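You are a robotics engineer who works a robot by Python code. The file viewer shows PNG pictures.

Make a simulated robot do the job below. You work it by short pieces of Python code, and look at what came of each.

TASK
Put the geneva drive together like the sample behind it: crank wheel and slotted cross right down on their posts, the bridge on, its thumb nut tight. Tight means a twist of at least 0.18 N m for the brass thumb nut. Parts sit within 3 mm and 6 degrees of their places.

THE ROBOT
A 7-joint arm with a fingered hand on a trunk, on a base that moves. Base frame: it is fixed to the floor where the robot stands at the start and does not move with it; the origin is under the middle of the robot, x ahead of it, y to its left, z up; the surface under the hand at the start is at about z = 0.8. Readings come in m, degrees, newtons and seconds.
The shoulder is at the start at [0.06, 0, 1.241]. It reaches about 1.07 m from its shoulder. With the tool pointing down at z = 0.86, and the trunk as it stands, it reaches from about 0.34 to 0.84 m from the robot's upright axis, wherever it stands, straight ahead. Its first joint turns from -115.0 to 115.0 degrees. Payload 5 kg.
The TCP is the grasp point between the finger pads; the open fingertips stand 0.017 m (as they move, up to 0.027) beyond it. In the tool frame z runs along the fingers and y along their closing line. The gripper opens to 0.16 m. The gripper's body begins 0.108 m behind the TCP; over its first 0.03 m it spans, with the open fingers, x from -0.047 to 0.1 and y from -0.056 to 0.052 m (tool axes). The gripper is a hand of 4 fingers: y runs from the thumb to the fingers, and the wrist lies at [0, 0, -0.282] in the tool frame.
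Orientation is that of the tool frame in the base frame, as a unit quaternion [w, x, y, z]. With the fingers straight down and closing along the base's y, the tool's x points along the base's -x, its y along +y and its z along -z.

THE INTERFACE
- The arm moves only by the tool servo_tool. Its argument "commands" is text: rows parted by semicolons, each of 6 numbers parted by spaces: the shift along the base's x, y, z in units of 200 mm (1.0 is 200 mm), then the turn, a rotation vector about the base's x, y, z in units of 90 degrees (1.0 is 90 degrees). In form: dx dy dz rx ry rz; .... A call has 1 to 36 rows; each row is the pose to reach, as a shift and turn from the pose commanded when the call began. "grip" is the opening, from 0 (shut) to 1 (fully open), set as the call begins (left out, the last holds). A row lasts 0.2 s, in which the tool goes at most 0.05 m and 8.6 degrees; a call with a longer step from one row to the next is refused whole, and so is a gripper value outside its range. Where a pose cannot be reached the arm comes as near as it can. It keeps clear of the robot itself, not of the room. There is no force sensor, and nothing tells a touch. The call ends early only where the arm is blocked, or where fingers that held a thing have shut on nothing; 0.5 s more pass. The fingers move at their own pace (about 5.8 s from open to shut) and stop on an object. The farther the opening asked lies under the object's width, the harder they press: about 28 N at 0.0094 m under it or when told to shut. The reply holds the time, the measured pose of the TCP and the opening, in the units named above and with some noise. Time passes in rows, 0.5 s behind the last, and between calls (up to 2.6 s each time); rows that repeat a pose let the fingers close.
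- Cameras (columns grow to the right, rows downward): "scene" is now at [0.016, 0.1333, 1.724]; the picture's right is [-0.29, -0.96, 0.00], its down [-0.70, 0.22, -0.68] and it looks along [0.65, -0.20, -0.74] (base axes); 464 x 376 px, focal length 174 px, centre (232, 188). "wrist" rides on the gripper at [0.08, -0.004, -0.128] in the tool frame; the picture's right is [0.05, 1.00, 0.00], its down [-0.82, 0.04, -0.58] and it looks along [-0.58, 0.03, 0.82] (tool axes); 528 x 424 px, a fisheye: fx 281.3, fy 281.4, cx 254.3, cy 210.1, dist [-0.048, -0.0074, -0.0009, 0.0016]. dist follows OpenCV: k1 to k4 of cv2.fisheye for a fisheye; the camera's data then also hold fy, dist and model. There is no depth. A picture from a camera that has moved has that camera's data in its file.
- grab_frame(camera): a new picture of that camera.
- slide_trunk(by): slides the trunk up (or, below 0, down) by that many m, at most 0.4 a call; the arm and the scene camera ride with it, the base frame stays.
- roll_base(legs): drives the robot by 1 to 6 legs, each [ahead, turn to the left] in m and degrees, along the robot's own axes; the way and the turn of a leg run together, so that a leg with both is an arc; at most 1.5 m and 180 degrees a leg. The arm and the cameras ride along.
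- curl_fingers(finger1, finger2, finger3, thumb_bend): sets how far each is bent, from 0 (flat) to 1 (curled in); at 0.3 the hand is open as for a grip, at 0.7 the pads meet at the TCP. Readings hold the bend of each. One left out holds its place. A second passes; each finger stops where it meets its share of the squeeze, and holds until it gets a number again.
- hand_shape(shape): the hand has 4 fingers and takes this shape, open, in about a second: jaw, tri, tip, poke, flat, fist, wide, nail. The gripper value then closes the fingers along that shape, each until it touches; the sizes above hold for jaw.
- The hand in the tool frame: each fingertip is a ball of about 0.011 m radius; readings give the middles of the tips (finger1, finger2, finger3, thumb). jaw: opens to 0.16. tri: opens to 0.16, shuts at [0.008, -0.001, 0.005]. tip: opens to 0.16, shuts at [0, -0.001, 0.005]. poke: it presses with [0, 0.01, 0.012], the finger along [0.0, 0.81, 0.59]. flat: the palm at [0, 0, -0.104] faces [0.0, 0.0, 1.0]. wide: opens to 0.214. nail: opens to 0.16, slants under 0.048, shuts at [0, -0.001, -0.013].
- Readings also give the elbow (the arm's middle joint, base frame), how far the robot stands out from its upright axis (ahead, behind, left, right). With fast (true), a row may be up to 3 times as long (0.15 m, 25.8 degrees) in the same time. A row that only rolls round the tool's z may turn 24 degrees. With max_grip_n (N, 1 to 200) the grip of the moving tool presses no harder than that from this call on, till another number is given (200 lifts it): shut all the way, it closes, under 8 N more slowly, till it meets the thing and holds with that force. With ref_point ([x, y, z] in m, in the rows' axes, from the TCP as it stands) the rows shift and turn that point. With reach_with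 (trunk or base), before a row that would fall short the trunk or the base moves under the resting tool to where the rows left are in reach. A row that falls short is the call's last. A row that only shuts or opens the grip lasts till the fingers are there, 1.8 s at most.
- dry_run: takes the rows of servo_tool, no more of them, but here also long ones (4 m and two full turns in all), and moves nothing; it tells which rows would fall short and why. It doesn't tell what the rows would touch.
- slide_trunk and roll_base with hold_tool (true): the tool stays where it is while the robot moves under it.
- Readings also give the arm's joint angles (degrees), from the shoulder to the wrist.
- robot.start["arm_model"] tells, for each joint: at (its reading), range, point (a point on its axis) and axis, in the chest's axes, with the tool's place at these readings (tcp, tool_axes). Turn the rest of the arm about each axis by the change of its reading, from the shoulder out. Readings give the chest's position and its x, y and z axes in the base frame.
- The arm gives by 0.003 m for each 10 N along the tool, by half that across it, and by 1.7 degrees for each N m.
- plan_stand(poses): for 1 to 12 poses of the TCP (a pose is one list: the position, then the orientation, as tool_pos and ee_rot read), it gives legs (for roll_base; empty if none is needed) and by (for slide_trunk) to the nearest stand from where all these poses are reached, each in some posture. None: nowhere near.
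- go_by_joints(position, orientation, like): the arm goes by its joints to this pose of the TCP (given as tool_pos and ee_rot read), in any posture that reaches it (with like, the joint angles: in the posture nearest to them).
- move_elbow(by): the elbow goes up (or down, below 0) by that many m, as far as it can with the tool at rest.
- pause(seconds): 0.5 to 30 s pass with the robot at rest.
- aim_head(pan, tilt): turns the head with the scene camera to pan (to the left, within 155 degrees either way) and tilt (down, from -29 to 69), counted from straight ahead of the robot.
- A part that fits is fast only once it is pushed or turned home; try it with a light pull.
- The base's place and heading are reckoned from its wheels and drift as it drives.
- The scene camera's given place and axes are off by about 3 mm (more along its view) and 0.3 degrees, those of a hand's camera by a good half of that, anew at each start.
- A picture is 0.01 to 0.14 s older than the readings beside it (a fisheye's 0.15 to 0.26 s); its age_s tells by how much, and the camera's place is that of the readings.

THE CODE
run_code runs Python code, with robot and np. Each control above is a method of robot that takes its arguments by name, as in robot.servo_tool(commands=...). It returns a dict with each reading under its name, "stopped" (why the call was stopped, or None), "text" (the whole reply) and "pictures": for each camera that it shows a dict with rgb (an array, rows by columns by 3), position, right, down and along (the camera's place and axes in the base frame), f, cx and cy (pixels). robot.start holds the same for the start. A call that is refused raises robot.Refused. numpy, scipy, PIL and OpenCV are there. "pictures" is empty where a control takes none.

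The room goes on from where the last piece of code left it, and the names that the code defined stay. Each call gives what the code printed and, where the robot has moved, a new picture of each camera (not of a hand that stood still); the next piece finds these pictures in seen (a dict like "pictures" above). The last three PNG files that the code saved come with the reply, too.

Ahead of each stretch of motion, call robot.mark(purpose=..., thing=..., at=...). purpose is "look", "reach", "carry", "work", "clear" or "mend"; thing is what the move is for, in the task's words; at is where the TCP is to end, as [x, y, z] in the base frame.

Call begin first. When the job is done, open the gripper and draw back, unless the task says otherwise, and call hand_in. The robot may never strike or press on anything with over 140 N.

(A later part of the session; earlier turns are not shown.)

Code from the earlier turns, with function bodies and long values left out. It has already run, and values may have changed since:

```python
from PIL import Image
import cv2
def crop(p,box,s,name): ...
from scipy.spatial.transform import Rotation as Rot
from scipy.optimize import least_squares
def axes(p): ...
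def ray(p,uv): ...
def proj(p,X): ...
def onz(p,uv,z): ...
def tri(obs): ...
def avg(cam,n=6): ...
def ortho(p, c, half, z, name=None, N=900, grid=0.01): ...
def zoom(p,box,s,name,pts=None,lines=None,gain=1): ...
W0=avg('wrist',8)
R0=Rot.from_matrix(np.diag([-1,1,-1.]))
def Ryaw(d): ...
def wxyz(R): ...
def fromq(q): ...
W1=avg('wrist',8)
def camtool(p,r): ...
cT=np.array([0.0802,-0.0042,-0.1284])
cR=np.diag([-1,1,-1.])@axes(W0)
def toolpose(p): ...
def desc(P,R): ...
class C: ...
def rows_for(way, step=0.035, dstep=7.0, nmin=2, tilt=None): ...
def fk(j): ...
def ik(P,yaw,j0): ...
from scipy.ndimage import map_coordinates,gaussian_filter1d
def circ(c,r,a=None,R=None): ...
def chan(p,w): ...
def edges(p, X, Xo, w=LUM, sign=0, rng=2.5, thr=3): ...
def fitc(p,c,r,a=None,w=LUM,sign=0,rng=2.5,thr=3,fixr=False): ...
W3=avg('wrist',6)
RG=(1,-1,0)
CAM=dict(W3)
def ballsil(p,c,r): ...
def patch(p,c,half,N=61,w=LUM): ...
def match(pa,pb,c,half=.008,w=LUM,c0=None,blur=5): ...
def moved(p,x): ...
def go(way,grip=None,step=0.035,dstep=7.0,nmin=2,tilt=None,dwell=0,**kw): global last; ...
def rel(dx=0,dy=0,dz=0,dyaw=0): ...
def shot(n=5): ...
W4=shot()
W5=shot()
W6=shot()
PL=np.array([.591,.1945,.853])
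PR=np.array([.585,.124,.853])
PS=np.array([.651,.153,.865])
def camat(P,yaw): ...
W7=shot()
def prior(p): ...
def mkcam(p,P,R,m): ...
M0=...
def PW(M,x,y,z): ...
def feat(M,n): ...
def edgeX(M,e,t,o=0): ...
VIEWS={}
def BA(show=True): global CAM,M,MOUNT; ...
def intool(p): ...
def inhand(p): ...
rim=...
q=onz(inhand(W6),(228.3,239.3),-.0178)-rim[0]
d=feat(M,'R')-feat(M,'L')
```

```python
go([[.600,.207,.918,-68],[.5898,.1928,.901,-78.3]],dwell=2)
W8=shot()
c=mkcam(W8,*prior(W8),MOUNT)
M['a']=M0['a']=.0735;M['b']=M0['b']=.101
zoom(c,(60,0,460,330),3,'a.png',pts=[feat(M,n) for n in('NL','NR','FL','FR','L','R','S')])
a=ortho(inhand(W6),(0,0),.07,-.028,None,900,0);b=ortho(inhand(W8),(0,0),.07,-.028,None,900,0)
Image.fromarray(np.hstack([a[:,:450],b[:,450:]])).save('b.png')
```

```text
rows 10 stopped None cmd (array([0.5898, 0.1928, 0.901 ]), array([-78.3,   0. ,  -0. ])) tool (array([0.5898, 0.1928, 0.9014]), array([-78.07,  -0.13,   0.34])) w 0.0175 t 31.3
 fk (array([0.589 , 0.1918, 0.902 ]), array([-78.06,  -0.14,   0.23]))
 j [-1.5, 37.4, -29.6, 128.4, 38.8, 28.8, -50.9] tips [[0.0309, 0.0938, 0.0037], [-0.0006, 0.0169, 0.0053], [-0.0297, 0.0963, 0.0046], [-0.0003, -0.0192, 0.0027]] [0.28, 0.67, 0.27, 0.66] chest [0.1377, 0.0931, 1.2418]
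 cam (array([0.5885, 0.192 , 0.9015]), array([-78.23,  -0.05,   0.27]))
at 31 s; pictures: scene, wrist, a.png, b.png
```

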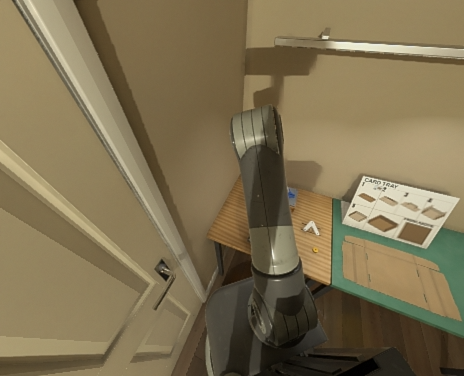

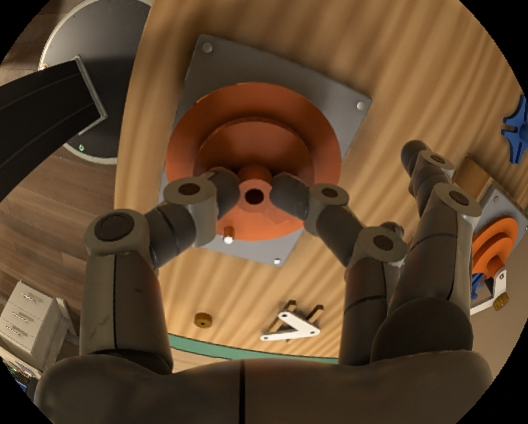

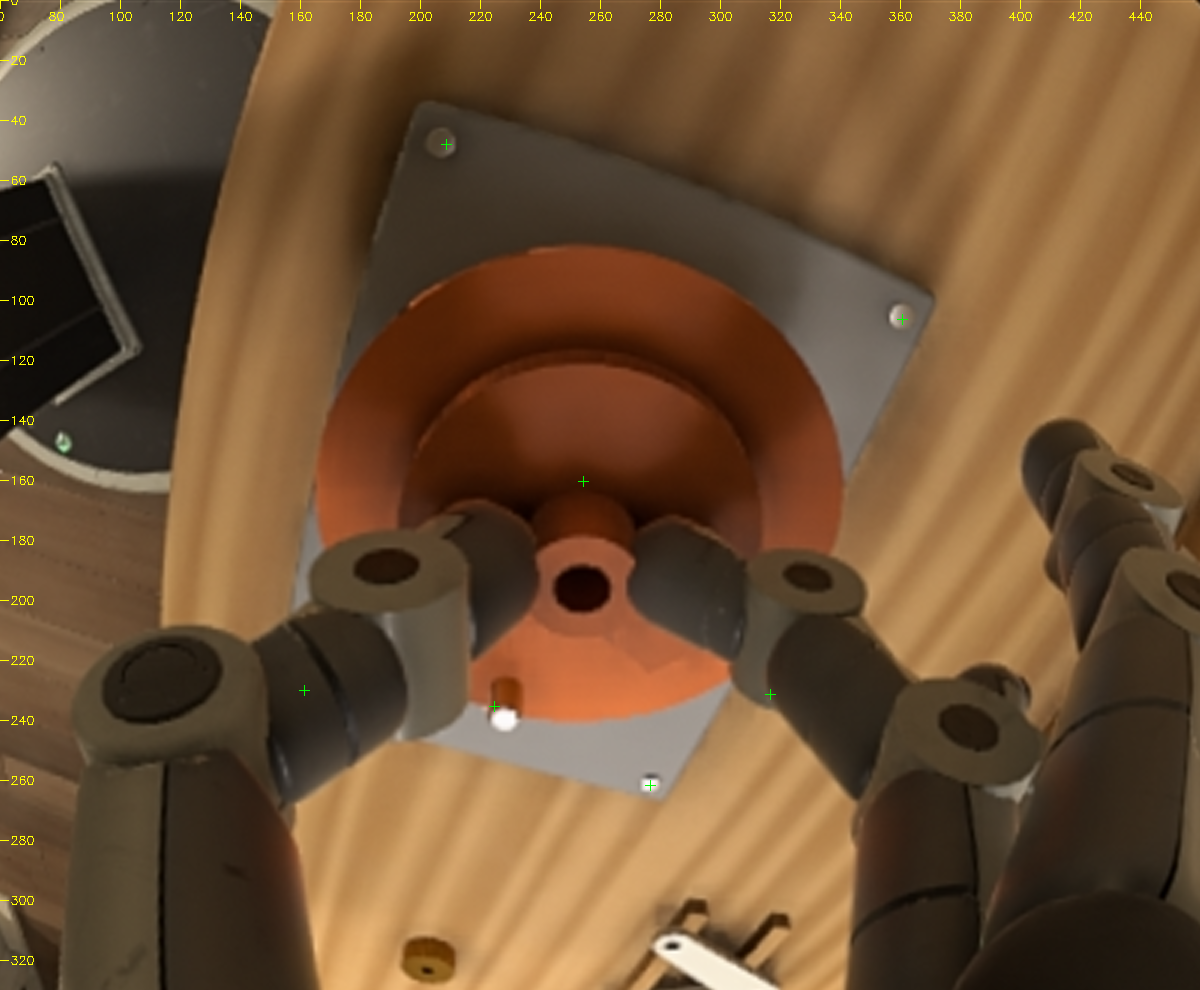

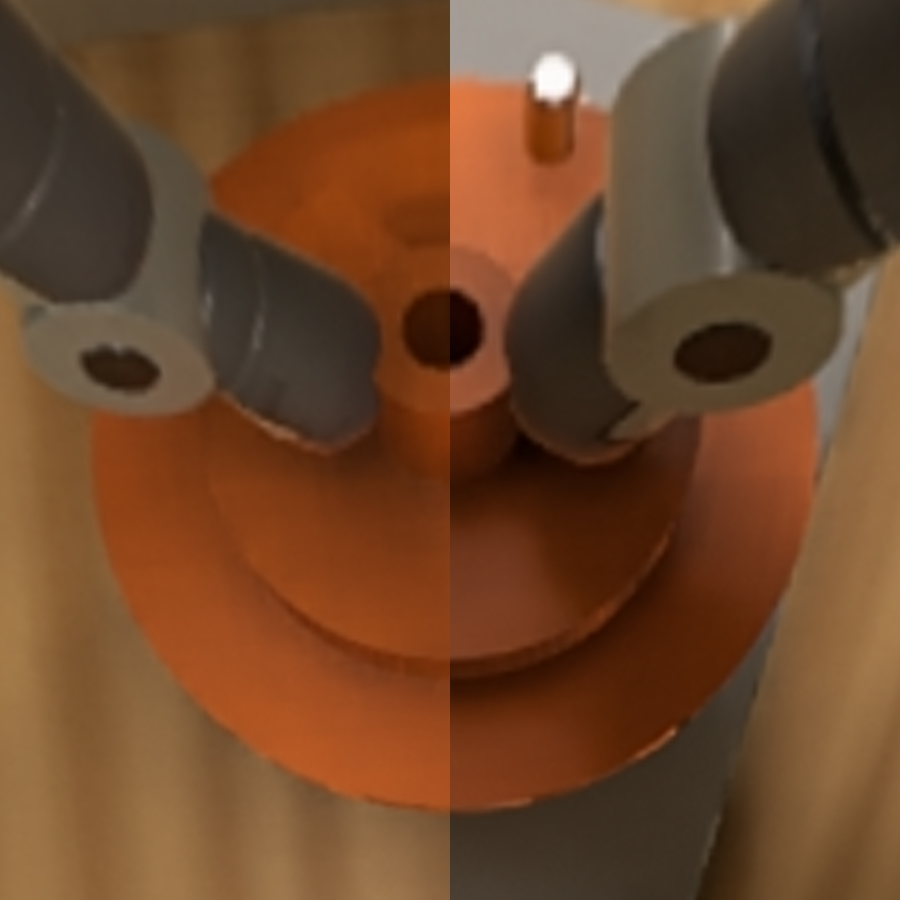

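```python
def screw(c,n,sign=-1):
    r=fitc(c,feat(M,n),.0038,sign=sign,rng=2.5,thr=1.5);print(n,r);return proj(c,r[0])
pts={n:screw(c,n) for n in('NL','FL','FR')};print(pts)
VIEWS['W8']=dict(p=W8,sp=.0007,sr=.12,pts=pts,E=[])
def addE(k,spec):
    v=VIEWS[k];v['E']=[];Mm=dict(M);
    if not any(w['E'] for w in VIEWS.values()): Mm.update(a=.073,b=.1005)
    Mm.update(a=.073,b=.1005)
    for e,t0,t1 in spec:
        t=np.linspace(t0,t1,20);u,n,ok=edges(v['cam'],edgeX(Mm,e,t),edgeX(Mm,e,t,.002),w=(1,0,-1),sign=1,rng=3,thr=2)
        if ok.sum()>5: v['E'].append((e,t[ok],u[ok],n[ok]))
BA(False)
addE('W0',[('F',-.09,-.02),('F',.03,.09),('L',-.06,.06),('R',-.06,.06),('N',-.09,.09)])
addE('W1',[('F',-.09,.09),('L',-.06,.06),('R',-.03,.06)])
addE('W7',[('F',-.09,-.05),('R',-.06,.06),('N',-.09,.09)])
addE('W8',[('F',.03,.09),('F',-.09,-.05),('R',-.02,.06),('L',-.06,.06),('N',0,.09)])
BA()
h=inhand(W8)
rim=fitc(h,[0,0,-.028],.056,a=np.r_[-8:30:3,105:135:3,235:262:3],w=RG,sign=-1,rng=4);bo=fitc(h,[0.001,0,-.0005],.0052,sign=1,rng=5);print(rim,bo)
v=VIEWS['W8'];Rh=v['R']*R0.inv()
print('post in hand frame',Rh.inv().apply(feat(M,'L')-v['P']), 'rim world',v['P']+Rh.apply(rim[0]),'top',v['P']+Rh.apply(bo[0]))
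ims=[ortho(v['cam'],feat(M,n),.012,M['zs'],None,300,0) for n in('NL','FL','FR')]
for im in ims: cv2.circle(im,(150,150),50,(0,255,0),1)
Image.fromarray(np.hstack(ims)).save('a.png')
```

```text
NL (array([0.5355, 0.2572, 0.8122]), np.float64(0.00387844568093785), 0.23, 72)
FL (array([0.6656, 0.2464, 0.8122]), np.float64(0.0034789768261661454), 0.11, 72)
FR (array([0.65  , 0.0619, 0.8122]), np.float64(0.003281380583679559), 0.16, 72)
{'NL': array([206.8024,  47.3511]), 'FL': array([360.2798, 105.3947]), 'FR': array([276.5006, 261.4526])}
{'cx': 0.5936, 'cy': 0.1604, 'phi': -0.0849, 'zt': 0.8118, 'zs': 0.8133, 'a': 0.0556, 'b': 0.1088, 'sa': 0.0648, 'sb': 0.0922, 'Lx': -0.007, 'Ly': 0.0327, 'Rx': -0.007, 'Ry': -0.0369, 'zp': 0.8585, 'Sx': 0.0566, 'Sy': -0.0025, 'zS': 0.8673, 'zpil': 0.849, 'zcol': 0.8222}
mount [0.5716 1.1233 0.0006] [ 0.0741 -0.0636 -0.0402]
L [0.5894 0.1936 0.8585] R [0.5835 0.1242 0.8585] S [0.6498 0.1531 0.8673]
W0 [0.1 0.6 1.2] [-0.2   0.14 -0.1 ] {'NR': [-0.1, -0.5], 'NL': [-0.1, -0.1], 'FL': [0.1, 0.1], 'FR': [0.0, 0.3], 'S': [0.1, 0.2], 'R': [-0.1, -0.2], 'L': [1.1, 0.4]} [('F', np.float64(-0.2)), ('F', np.float64(-0.05)), ('L', np.float64(-0.08)), ('R', np.float64(0.09)), ('N', np.float64(-0.27))]
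W1 [-0.3 -0.6 -0.9] [-0.04  0.12 -0.15] {'NL': [0.3, 0.3], 'FL': [0.3, 0.2], 'FR': [0.3, -0.3], 'S': [0.0, 0.7], 'R': [-0.0, -0.1], 'L': [-0.1, -0.1]} [('F', np.float64(-0.1)), ('L', np.float64(-0.2)), ('R', np.float64(0.08))]
W7 [-0.1  0.2  0.4] [-0.03 -0.06  0.21] {'NL': [0.0, -0.1], 'NR': [-0.1, -0.2], 'FR': [0.6, 0.2], 'S': [-0.1, -0.2], 'R': [0.1, -0.0], 'L': [0.0, -0.2], 'pil': [-0.2, -0.1], 'col': [0.1, 0.1], 'L0': [-0.3, 0.2]} [('F', np.float64(0.19)), ('R', np.float64(-0.03)), ('N', np.float64(0.07))]
W8 [ 0.2 -0.1 -0.2] [-0.01  0.   -0.11] {'NL': [0.4, 0.2], 'FL': [-0.3, -0.1], 'FR': [0.1, -0.2]} [('F', np.float64(0.19)), ('F', np.float64(-0.07)), ('R', np.float64(0.07)), ('L', np.float64(0.03)), ('N', np.float64(0.09))]
{'cx': 0.5935, 'cy': 0.1599, 'phi': -0.0853, 'zt': 0.809, 'zs': 0.812, 'a': 0.0751, 'b': 0.1028, 'sa': 0.065, 'sb': 0.0925, 'Lx': -0.0069, 'Ly': 0.0327, 'Rx': -0.0069, 'Ry': -0.0373, 'zp': 0.8573, 'Sx': 0.057, 'Sy': -0.0028, 'zS': 0.866, 'zpil': 0.8477, 'zcol': 0.8208}
mount [0.5308 0.9308 0.0009] [ 0.0611 -0.0314 -0.0146]
L [0.5894 0.1931 0.8573] R [0.5835 0.1233 0.8573] S [0.6501 0.1523 0.866 ]
(array([ 0.0009,  0.0003, -0.028 ]), np.float64(0.05638120798606149), 0.31, 31) (array([ 0.0011,  0.0009, -0.0005]), np.float64(0.005153572462845583), 0.17, 72)
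post in hand frame [-0.0006  0.0002 -0.0439] rim world [0.5898 0.1916 0.8732] top [0.5904 0.1914 0.9007]
at 31 s; pictures: a.png
```

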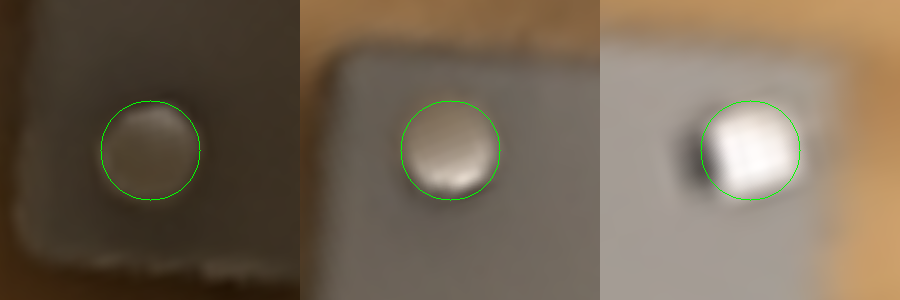

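```python
go([rel(-.0004,.0012,-.005),rel(-.0004,.0012,-.022)],step=.005,dwell=1)
W9=shot()
def wheelstate(p):
    h=inhand(p)
    print(fitc(h,[0,0,-.028],.056,a=np.r_[-8:30:3,105:135:3,235:262:3],w=RG,sign=-1,rng=4),fitc(h,[0.001,0,-.0005],.0052,sign=1,rng=5))
wheelstate(W9)
```

```text
rows 6 stopped None cmd (array([0.5894, 0.194 , 0.879 ]), array([-78.3,   0. ,  -0. ])) tool (array([0.59  , 0.1949, 0.8789]), array([-77.98,  -0.13,   0.34])) w 0.0175 t 33.0
 fk (array([0.5882, 0.1946, 0.8798]), array([-77.95,  -0.11,   0.31]))
 j [1.3, 40.0, -25.9, 127.8, 42.5, 25.7, -52.6] tips [[0.0309, 0.0938, 0.0037], [-0.0006, 0.0169, 0.0053], [-0.0297, 0.0963, 0.0046], [-0.0003, -0.0192, 0.0027]] [0.28, 0.67, 0.27, 0.66] chest [0.1378, 0.0932, 1.2418]
 cam (array([0.5891, 0.1964, 0.8811]), array([-78.08,  -0.14,   0.23]))
(array([ 0.0003,  0.0003, -0.028 ]), np.float64(0.05637102498886878), 0.32, 32) (array([ 0.0011,  0.0009, -0.0005]), np.float64(0.005135730349274074), 0.15, 72)
at 33 s; pictures: scene, wrist
```

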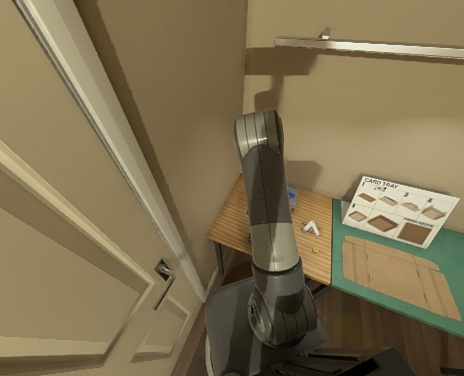

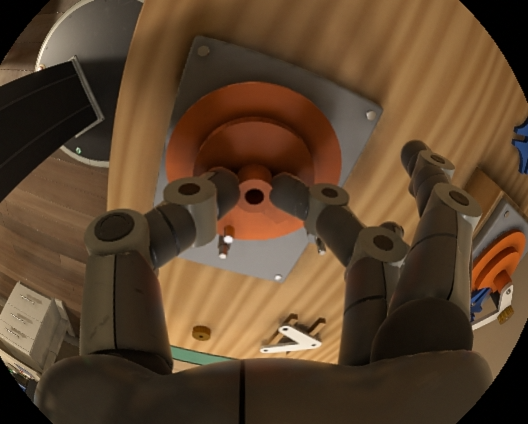

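```python
def locate(p,scr=(),spec=(),pts=None,show=True):
    P0,Rp=prior(p);x=np.zeros(6);pts=dict(pts or {})
    cam=lambda x:mkcam(p,P0+x[:3],Rot.from_rotvec(x[3:])*Rp,MOUNT)
    for it in range(3):
        c=cam(x);E=[]
        if it>0 or not spec:
            for n in scr: pts[n]=proj(c,fitc(c,feat(M,n),.0037,sign=-1,rng=2.0,thr=1.5)[0])
        for e,t0,t1 in spec:
            t=np.linspace(t0,t1,20);u,n,ok=edges(c,edgeX(M,e,t),edgeX(M,e,t,.002),w=(1,0,-1),sign=1,rng=4 if it==0 else 2.5,thr=2)
            if ok.sum()>5:E.append((e,t[ok],u[ok],n[ok]))
        def f(x):
            c=cam(x);r=[x[:3]/.001,x[3:]/np.radians(.15)]
            r+=[(proj(c,feat(M,n))-uv)/.3 for n,uv in pts.items()]
            r+=[((proj(c,edgeX(M,e,t))-u)*nn).sum(1)/(.3*np.sqrt(len(t)/3)) for e,t,u,nn in E]
            return np.concatenate(r)
        x=least_squares(f,x,x_scale=1e-3,loss='soft_l1',f_scale=1.5).x
    c=cam(x);v=dict(p=p,sp=.0007,sr=.12,pts=pts,E=E,cam=c,P=P0+x[:3],R=Rot.from_rotvec(x[3:])*Rp)
    if show: print('loc',desc(v['P'],v['R']),{n:(proj(c,feat(M,n))-uv).round(1).tolist() for n,uv in pts.items()},[(e,float(((proj(c,edgeX(M,e,t))-u)*nn).sum(1).mean().round(2))) for e,t,u,nn in E])
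    return v
SP8=[('F',.06,.09),('F',-.09,-.05),('R',-.02,.06),('L',-.06,.06),('N',0.03,.09)]
v=VIEWS['W9']=locate(W9,('NL','FL','FR'),SP8)
Rh=v['R']*R0.inv();o=Rh.inv().apply(feat(M,'L')-v['P']);print(o)
zoom(v['cam'],(180,150,340,290),7,'a.png',pts=[feat(M,n) for n in('NL','NR','FL','FR','L','R','S')])
```

```text
loc (array([0.5884, 0.1941, 0.879 ]), array([-78.13,  -0.09,   0.21])) {'NL': [0.0, 0.4], 'FL': [-0.6, 0.1], 'FR': [0.3, 0.1]} [('F', 0.03), ('F', -0.07), ('R', -0.01), ('L', 0.17), ('N', 0.04)]
[ 0.0013  0.0007 -0.0217]
at 33 s; pictures: a.png
```

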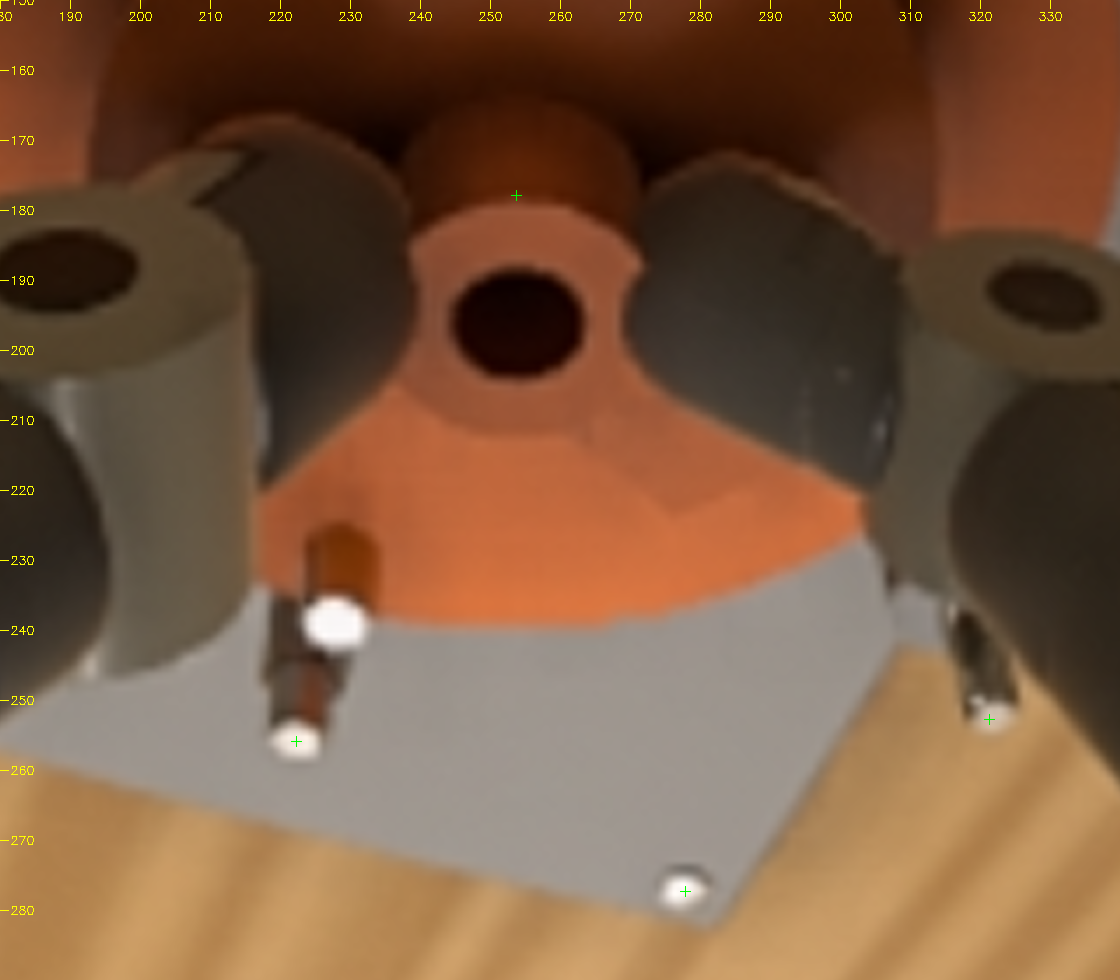

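```python
go([rel(.0001,-.0003,-.0315)],step=.007,dwell=1)
W10=shot();wheelstate(W10)
v=VIEWS['W10']=locate(W10,('NL','FL','FR'),[('F',.07,.095),('F',-.09,-.05),('R',-.04,.06),('L',-.07,-.04),('L',.03,.07),('N',0.06,.095)])
Rh=v['R']*R0.inv();o=Rh.inv().apply(feat(M,'L')-v['P']);print(o)
zoom(v['cam'],(180,150,340,310),7,'a.png',pts=[feat(M,n) for n in('NL','NR','FL','FR','L','R','S')]+[PW(M,M['Lx'],M['Ly']-.0495,z) for z in(.819,.83)])
```

```text
rows 6 stopped None cmd (array([0.5895, 0.1937, 0.8475]), array([-78.3,   0. ,  -0. ])) tool (array([0.5894, 0.1955, 0.8491]), array([-77.98,  -0.14,   0.18])) w 0.0175 t 34.5
 fk (array([0.5893, 0.1942, 0.8497]), array([-77.94,  -0.19,   0.31]))
 j [5.6, 43.7, -21.0, 126.5, 47.1, 21.4, -55.1] tips [[0.0309, 0.0938, 0.0037], [-0.0006, 0.0169, 0.0053], [-0.0297, 0.0963, 0.0046], [-0.0003, -0.0192, 0.0027]] [0.28, 0.67, 0.27, 0.66] chest [0.1374, 0.0932, 1.2419]
 cam (array([0.5893, 0.1944, 0.8488]), array([-78.17,  -0.17,   0.24]))
(array([ 0.0006,  0.0002, -0.028 ]), np.float64(0.05654402639238191), 0.32, 32) (array([ 0.0011,  0.0008, -0.0005]), np.float64(0.003391287888648394), 0.36, 57)
loc (array([0.5884, 0.1941, 0.8492]), array([-78.16,  -0.14,   0.19])) {'NL': [0.1, 0.5], 'FL': [-1.0, 0.1], 'FR': [0.7, 0.4]} [('F', 0.03), ('F', 0.0), ('R', -0.09), ('L', 0.36), ('L', -0.15), ('N', 0.14)]
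[0.0012 0.0008 0.0081]
at 35 s; pictures: scene, wrist, a.png
```

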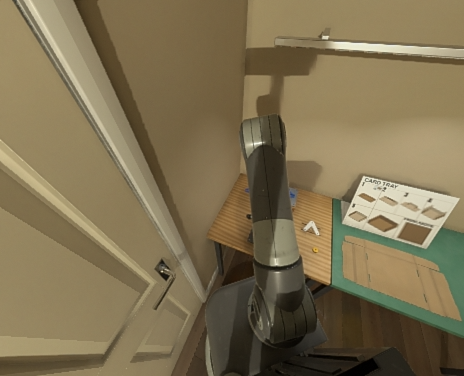

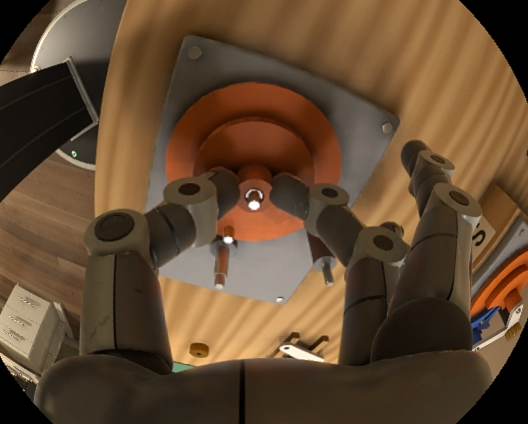

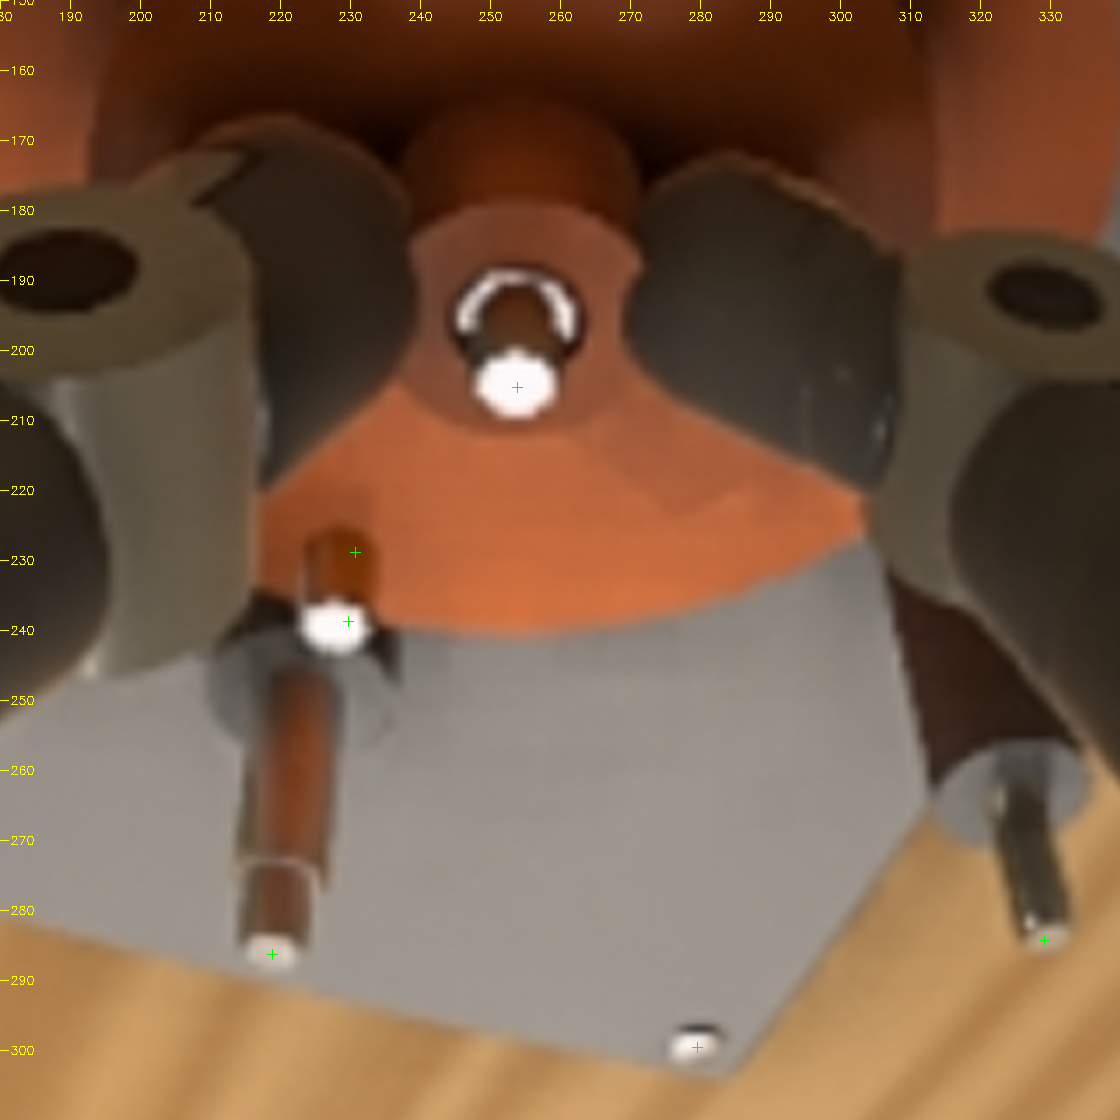

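```python
go([rel(0,0,.0008,1.6)],nmin=1)
robot.mark(purpose='clear',thing='crank wheel',at=[0.589,0.194,0.9])
go([rel()],nmin=1,grip=0.22)
W11=shot(3)
zoom(locate(W11,('NL','FL','FR'),[('F',.07,.095),('F',-.09,-.05),('R',-.04,.06),('L',-.07,-.04),('L',.03,.07),('N',0.06,.095)])['cam'],(180,150,340,310),5,'a.png',pts=[feat(M,n) for n in('L','R','S')]+[PW(M,M['Lx'],M['Ly']-.0495,z) for z in(.819,.83)])
ob=[]
for p in (W1,W3,W4,W5,W6):
    c=mkcam(p,*prior(p),MOUNT);f=fitc(c,[.913,.328,.8265],.0052,sign=1,rng=3);print(f);ob.append((c,proj(c,f[0])))
txt,_,_,n=rows_for([rel(0,0,.045),[.70,.245,.95,-5],[.86,.32,.93,62],[.913,.328,.865,70],[.913,.328,.828,70]])
print(n,robot.dry_run(commands=txt)['text'])
```

```text
rows 1 stopped None cmd (array([0.5895, 0.1937, 0.8483]), array([-76.7,   0. ,  -0. ])) tool (array([0.5891, 0.1955, 0.8492]), array([-76.6 ,  -0.28,   0.36])) w 0.0175 t 35.0
 fk (array([0.5884, 0.1943, 0.85  ]), array([-76.72,  -0.24,   0.29]))
 j [5.9, 43.5, -20.6, 126.7, 46.8, 21.0, -55.9] tips [[0.0309, 0.0938, 0.0037], [-0.0006, 0.0169, 0.0053], [-0.0297, 0.0963, 0.0046], [-0.0003, -0.0192, 0.0027]] [0.28, 0.67, 0.27, 0.66] chest [0.1376, 0.0931, 1.2418]
rows 1 stopped None cmd (array([0.5895, 0.1937, 0.8483]), array([-76.7,   0. ,  -0. ])) tool (array([0.5903, 0.1943, 0.8483]), array([-76.6 ,  -0.12,   0.34])) w 0.0372 t 36.5
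 fk (array([0.5878, 0.194 , 0.8493]), array([-76.62,  -0.16,   0.25]))
 j [5.9, 43.6, -20.6, 126.7, 46.8, 21.0, -56.0] tips [[0.0297, 0.1219, -0.0118], [-0.0002, 0.0278, 0.0059], [-0.0298, 0.1244, -0.0141], [-0.0004, -0.0327, 0.0037]] [0.03, 0.62, 0.02, 0.6] chest [0.1376, 0.0931, 1.2418]
 cam (array([0.5888, 0.1957, 0.8476]), array([-76.72,  -0.15,   0.25]))
loc (array([0.5883, 0.194 , 0.8482]), array([-76.8 ,  -0.14,   0.23])) {'NL': [0.2, 0.3], 'FL': [-0.4, 0.0], 'FR': [0.3, 0.4]} [('F', 0.02), ('F', -0.0), ('R', -0.07), ('L', 0.17), ('L', -0.16), ('N', 0.09)]
(array([0.9142, 0.3278, 0.8265]), np.float64(0.00479114468419423), 0.08, 72)
(array([0.9106, 0.3259, 0.8265]), np.float64(0.0051122600181911166), 0.12, 72)
(array([0.9124, 0.3284, 0.8265]), np.float64(0.005211698543953099), 0.12, 72)
(array([0.9131, 0.3282, 0.8265]), np.float64(0.005252092055510803), 0.11, 72)
(array([0.9143, 0.3283, 0.8265]), np.float64(0.005311099207846142), 0.11, 72)
34 every row is in reach
fingertips at the last pose, as now bent (base frame): [[0.788, 0.342, 0.84], [0.887, 0.338, 0.822], [0.807, 0.399, 0.842], [0.943, 0.318, 0.824]]
at 37 s; pictures: scene, wrist, a.png
```

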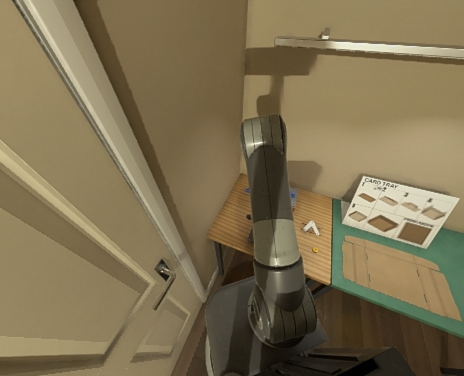

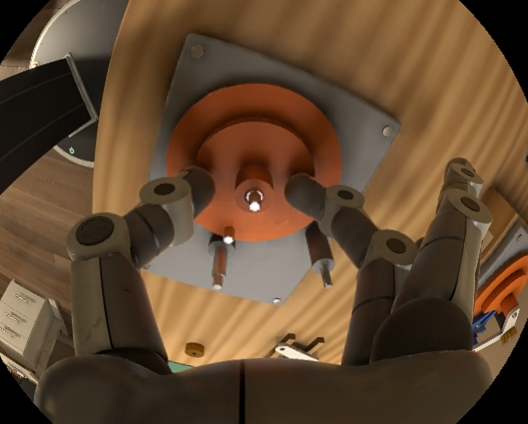

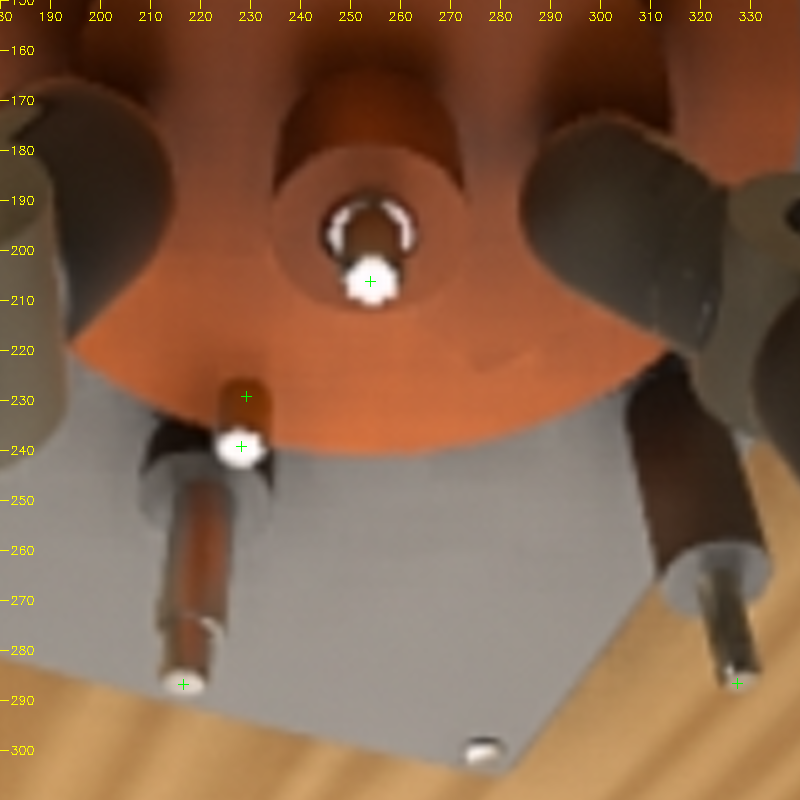

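```python
robot.mark(purpose='reach',thing='slotted cross',at=[0.912,0.328,0.826])
go([rel(0,0,.042),[.70,.245,.945,-5],[.87,.32,.92,64],[.9115,.3285,.858,70]],step=.04,dstep=7.5,dwell=2)
W12=shot()
zoom(W12,(160,70,350,240),6,'a.png',gain=1.3)
```

```text
rows 32 stopped None cmd (array([0.9115, 0.3285, 0.858 ]), array([70.,  0., -0.])) tool (array([0.9121, 0.3275, 0.858 ]), array([69.8 ,  0.25, -0.04])) w 0.0356 t 43.5
 fk (array([0.9109, 0.3273, 0.8596]), array([69.76,  0.21, -0.19]))
 j [18.9, 77.3, 0.0, 40.4, -20.7, 73.7, -164.7] tips [[0.03, 0.1208, -0.0118], [-0.0002, 0.0278, 0.0059], [-0.0293, 0.1235, -0.015], [0.0005, -0.0297, 0.0044]] [0.03, 0.62, 0.02, 0.61] chest [0.1379, 0.0931, 1.2417]
 cam (array([0.9124, 0.3283, 0.859 ]), array([69.65,  0.06, -0.16]))
at 44 s; pictures: scene, wrist, a.png
```

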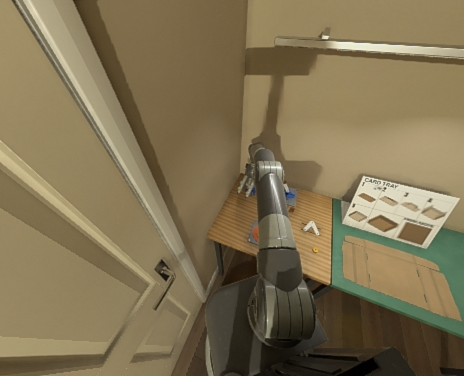

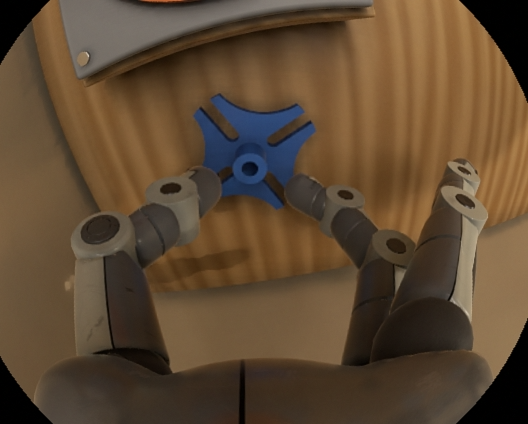

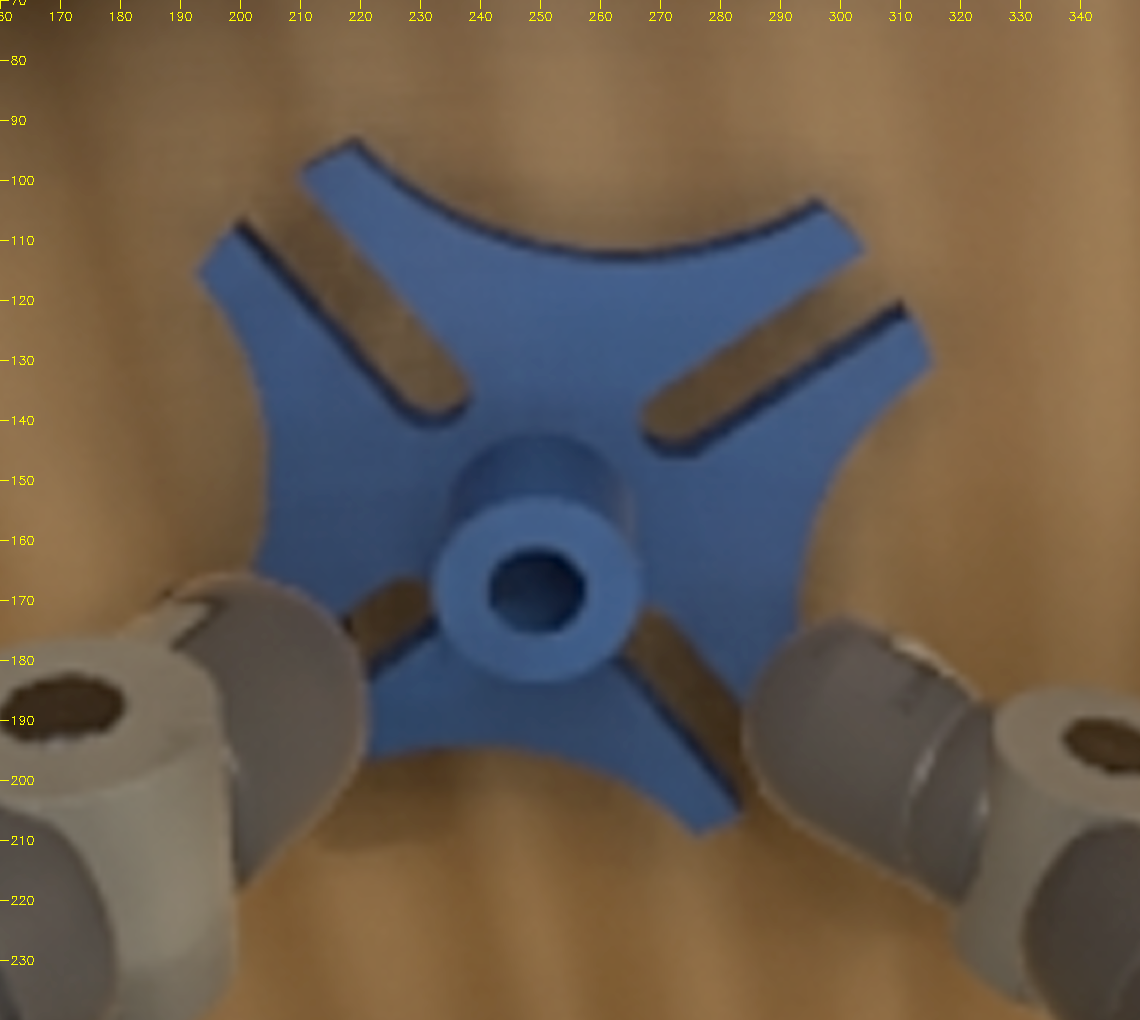

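```python
def crosscurves(g):
    w,ra=g;L=[]
    for k in range(4):
        Rk=Rot.from_euler('z',90*k,degrees=True);t=np.linspace(.023,.046,12);z=0*t
        for s in(1,-1): L.append((Rk.apply(np.c_[t,z+s*w,z]),Rk.apply(np.c_[t,z+s*w*.5,z])))
        a=np.linspace(190,260,20);c0=[.07*np.sqrt(.5)]*2+[0]
        L.append((Rk.apply(circ(c0,ra,a)),Rk.apply(circ(c0,ra*.95,a))))
    return L
def fitcross(c,x0,hh,g0=(.0043,.038),free=(0,1,5),freeg=True,bore=True,name=None):
    # x: centre of top face xyz, tilt x,y , yaw (rad)
    x=np.r_[x0,g0,hh];idx=list(free)+([6,7,8] if freeg and bore else [])
    T=lambda x,X:x[:3]+(Rot.from_rotvec([x[3],x[4],0])*Rot.from_euler('z',x[5])).apply(X)
    rgb=c['rgb'].astype(float);B=(rgb[...,2]-rgb[...,0])/(rgb[...,2]+rgb[...,0]+5)
    for it in range(4):
        E=[]
        for i,(X,Xo) in enumerate(crosscurves(x[6:8])):
            u,n,ok=edges(c,T(x,X),T(x,Xo),w=(0,0,1),sign=-1,rng=[5,3,1.5,1.5][it],thr=6)
            q=u-n*3;ok&=map_coordinates(B,[q[:,1],q[:,0]],order=1)>.2
            E.append((u,n,ok))
        if bore: bb=proj(c,fitc(c,T(x,np.array([0,0,x[8]])),.0052,w=(0,0,1),sign=1,rng=4)[0])
        def f(y):
            z=x.copy();z[idx]=y
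            r=[((proj(c,T(z,X))-u)*n).sum(1)[ok] for (X,_),(u,n,ok) in zip(crosscurves(z[6:8]),E)]
            if bore:r.append(3*(proj(c,T(z,np.array([0,0,z[8]])))-bb))
            return np.concatenate(r)
        s=least_squares(f,x[idx],x_scale=1e-3,loss='soft_l1',f_scale=.5);x[idx]=s.x
    print('cross',x[:3],np.degrees(x[3:6]),x[6:],np.std(s.fun).round(2),len(s.fun))
    if name:
        u=proj(c,x[:3]);zoom(c,(u[0]-100,u[1]-90,u[0]+100,u[1]+90),5,name,lines=[T(x,X) for X,_ in crosscurves(x[6:8])],gain=1.3)
    return x
h=inhand(W12);print(fitc(h,onz(h,(249.4,168.4),-.032),.0052,sign=1),fitc(h,onz(h,(249.4,168.4),-.032),.011,sign=-1,thr=1))
q=onz(h,(249.4,168.4),-.032)
X12=fitcross(h,[q[0],q[1],-.053,0,0,np.radians(40)],.021,name='a.png')
```

```text
(array([ 0.0003, -0.0021, -0.032 ]), np.float64(0.0051890247901640735), 0.14, 72) (array([ 0.0003, -0.0021, -0.032 ]), np.float64(0.011034654177419334), 0.24, 72)
cross [ 0.0013 -0.0022 -0.053 ] [ 0.      0.     40.3988] [0.0046 0.0377 0.019 ] 0.24 142
at 44 s; pictures: a.png
```

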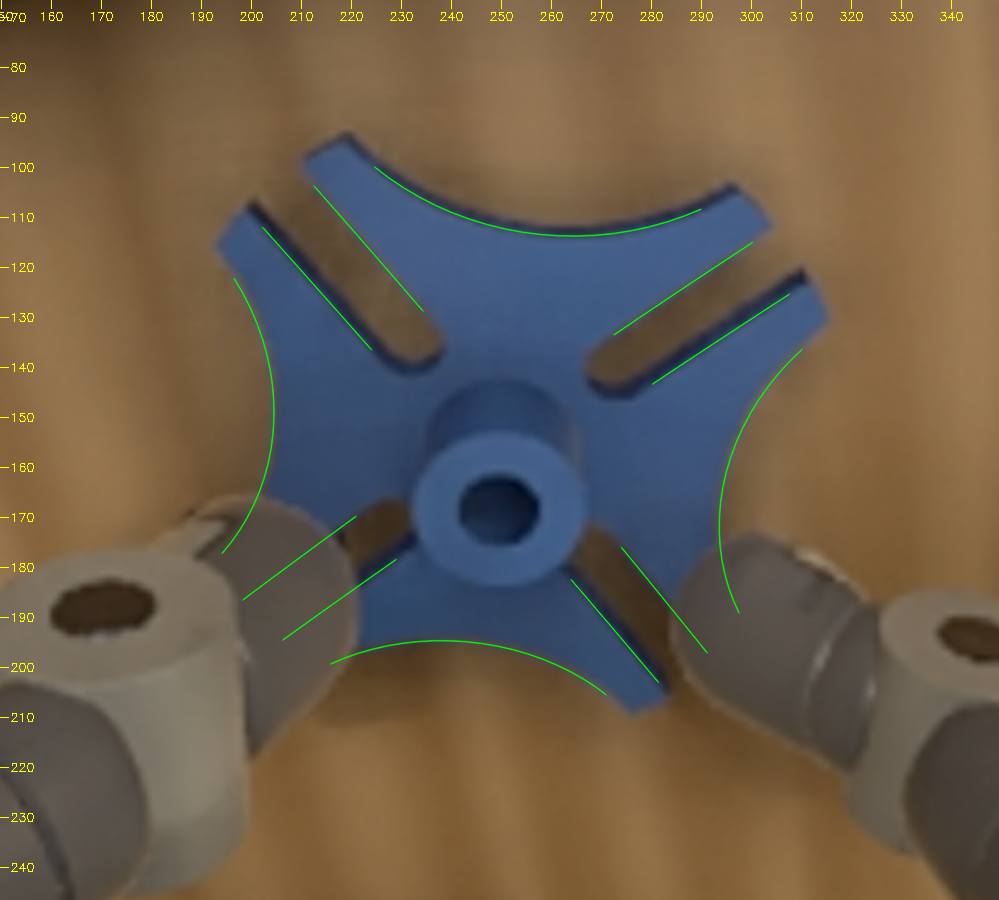

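```python
go([rel(.0024,-.0009,-.012),rel(.0027,-.001,-.0322)],step=.008,dwell=1)
W13=shot(3);h=inhand(W13);X13=fitcross(h,[.0005,.0008,-.019,0,0,np.radians(40.4)],.019,g0=(.0046,.0378))
print(fitc(h,[.0005,.0008,0],.011,sign=-1,thr=1),fitc(h,[.0005,.0008,0],.0052,sign=1,thr=1))
if np.hypot(X13[0]-.0006,X13[1]-.0008)<.0013:
    go([rel()],nmin=1,grip=0.0,max_grip_n=22)
    W14=shot(3);X14=fitcross(inhand(W14),X13[:6],X13[8],g0=X13[6:8],name='a.png')
```

```text
rows 5 stopped None cmd (array([0.9142, 0.3275, 0.8258]), array([70.,  0., -0.])) tool (array([0.9143, 0.3289, 0.8265]), array([69.8 ,  0.25, -0.04])) w 0.0356 t 44.9
 fk (array([0.9139, 0.3274, 0.8278]), array([69.67,  0.2 , -0.14]))
 j [19.0, 82.1, 0.1, 35.5, -20.8, 73.8, -164.7] tips [[0.03, 0.1208, -0.0118], [-0.0002, 0.0278, 0.0059], [-0.0293, 0.1235, -0.015], [0.0005, -0.0297, 0.0044]] [0.03, 0.62, 0.02, 0.61] chest [0.1378, 0.0931, 1.2417]
 cam (array([0.9147, 0.3287, 0.8263]), array([69.63,  0.14, -0.17]))
cross [-0.0013  0.0012 -0.019 ] [ 0.      0.     40.4051] [0.0045 0.0383 0.0186] 0.32 132
(array([-0.0015,  0.0012,  0.    ]), np.float64(0.010908977491901322), 0.24, 72) (array([-0.0015,  0.0013,  0.    ]), np.float64(0.005163642620913725), 0.18, 72)
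at 45 s; pictures: scene, wrist
```

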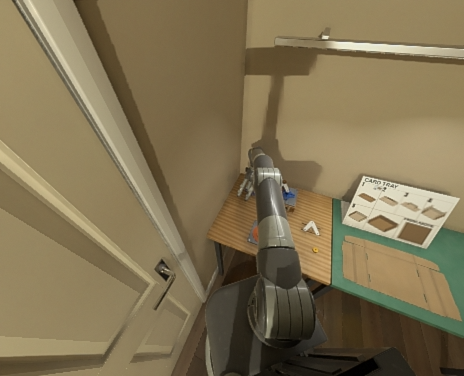

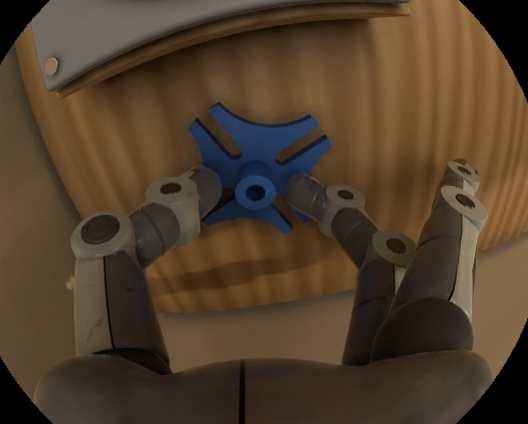

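```python
def relh(x,y,dz=0,dyaw=0):
    d=Rot.from_euler('z',C.yaw,degrees=True).apply([x,y,0]);return rel(d[0],d[1],dz,dyaw)
go([relh(-.0011,.0004,-.0008)],nmin=1,grip=0.0,max_grip_n=22,dwell=6)
W14=shot(3);X14=fitcross(inhand(W14),[.0005,.0008,-.0195,0,0,X13[5]],.019,g0=(.0046,.0382),free=(0,1,2,5),freeg=False,name='a.png')
print(fitc(inhand(W14),[.0005,.0008,-.0005],.0052,sign=1,thr=1))
```

```text
rows 1 stopped None cmd (array([0.9134, 0.3266, 0.825 ]), array([70.,  0., -0.])) tool (array([0.9129, 0.3268, 0.8249]), array([70.21,  0.03, -0.16])) w 0.0217 t 46.8
 fk (array([0.913 , 0.3268, 0.8273]), array([70.3 ,  0.08, -0.09]))
 j [19.1, 81.6, 0.3, 36.6, -20.7, 72.9, -165.0] tips [[0.031, 0.1159, -0.0065], [-0.0001, 0.0193, 0.0052], [-0.0292, 0.1096, -0.0045], [0.0001, -0.0209, 0.0032]] [0.1, 0.66, 0.15, 0.65] chest [0.1377, 0.0931, 1.2417]
 cam (array([0.9141, 0.3261, 0.8255]), array([70.16,  0.17, -0.13]))
cross [ 0.0012  0.0005 -0.0165] [ 0.      0.     41.2782] [0.0046 0.0382 0.019 ] 0.38 115
(array([ 0.0028,  0.0002, -0.0005]), np.float64(0.005324256711505358), 0.18, 72)
at 47 s; pictures: scene, wrist, a.png
```

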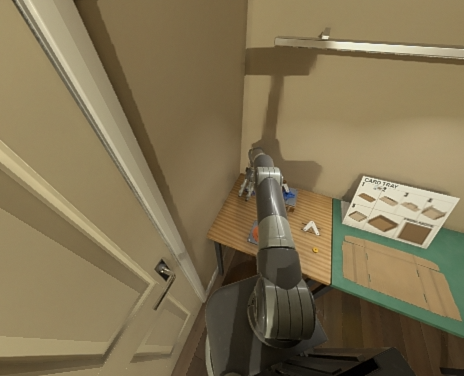

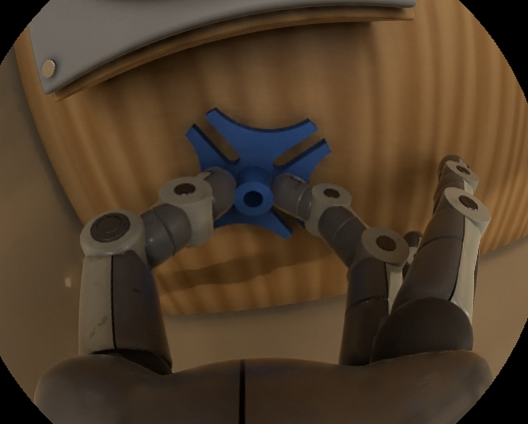

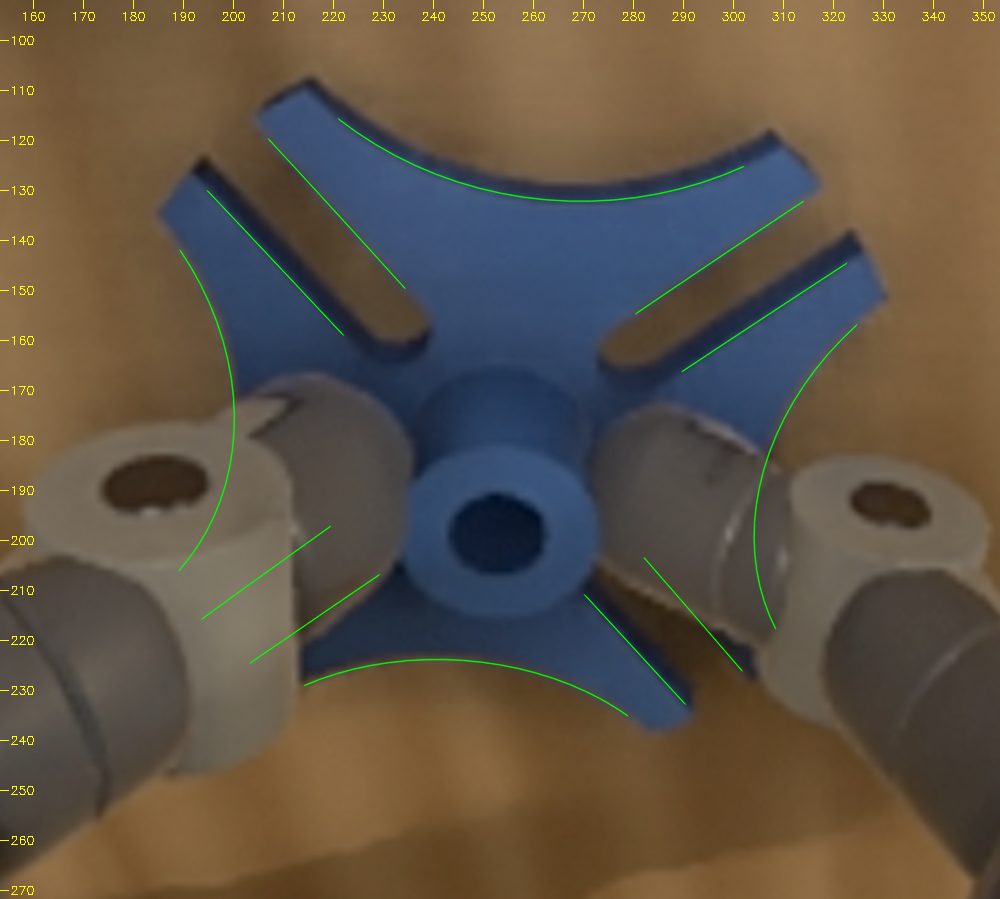

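```python
robot.mark(purpose='carry',thing='slotted cross',at=[0.583,0.123,0.847])
go([rel(-.002,0,.035),[.80,.30,.92,62],[.625,.158,.92,46],[.5845,.1235,.892,43.8]],dwell=2)
W15=shot()
X15=fitcross(inhand(W15),X14[:6],.019,g0=(.0046,.0382),free=(0,1,2,3,4,5),freeg=False,name='a.png')
c=mkcam(W15,*prior(W15),MOUNT)
zoom(c,(60,0,460,330),3,'b.png',pts=[feat(M,n) for n in('NL','NR','FL','FR','L','R','S')])
```

```text
rows 16 stopped None cmd (array([0.5845, 0.1235, 0.892 ]), array([43.8,  0. , -0. ])) tool (array([0.5842, 0.1229, 0.8917]), array([43.9 ,  0.15,  0.06])) w 0.0196 t 50.6
 fk (array([0.5831, 0.1226, 0.8929]), array([43.8 ,  0.13, -0.03]))
 j [32.6, 34.0, -2.6, 129.8, 0.2, 19.0, -143.7] tips [[0.0304, 0.0937, 0.005], [-0.0001, 0.0193, 0.0052], [-0.0294, 0.0957, 0.0043], [-0.0001, -0.0211, 0.004]] [0.27, 0.66, 0.27, 0.65] chest [0.1377, 0.0929, 1.2424]
 cam (array([0.5844, 0.1234, 0.8926]), array([43.69,  0.19, -0.01]))
cross [ 0.0028  0.0015 -0.0186] [ 2.7429 -1.9507 40.9894] [0.0046 0.0382 0.019 ] 0.53 86
at 51 s; pictures: scene, wrist, a.png, b.png
```

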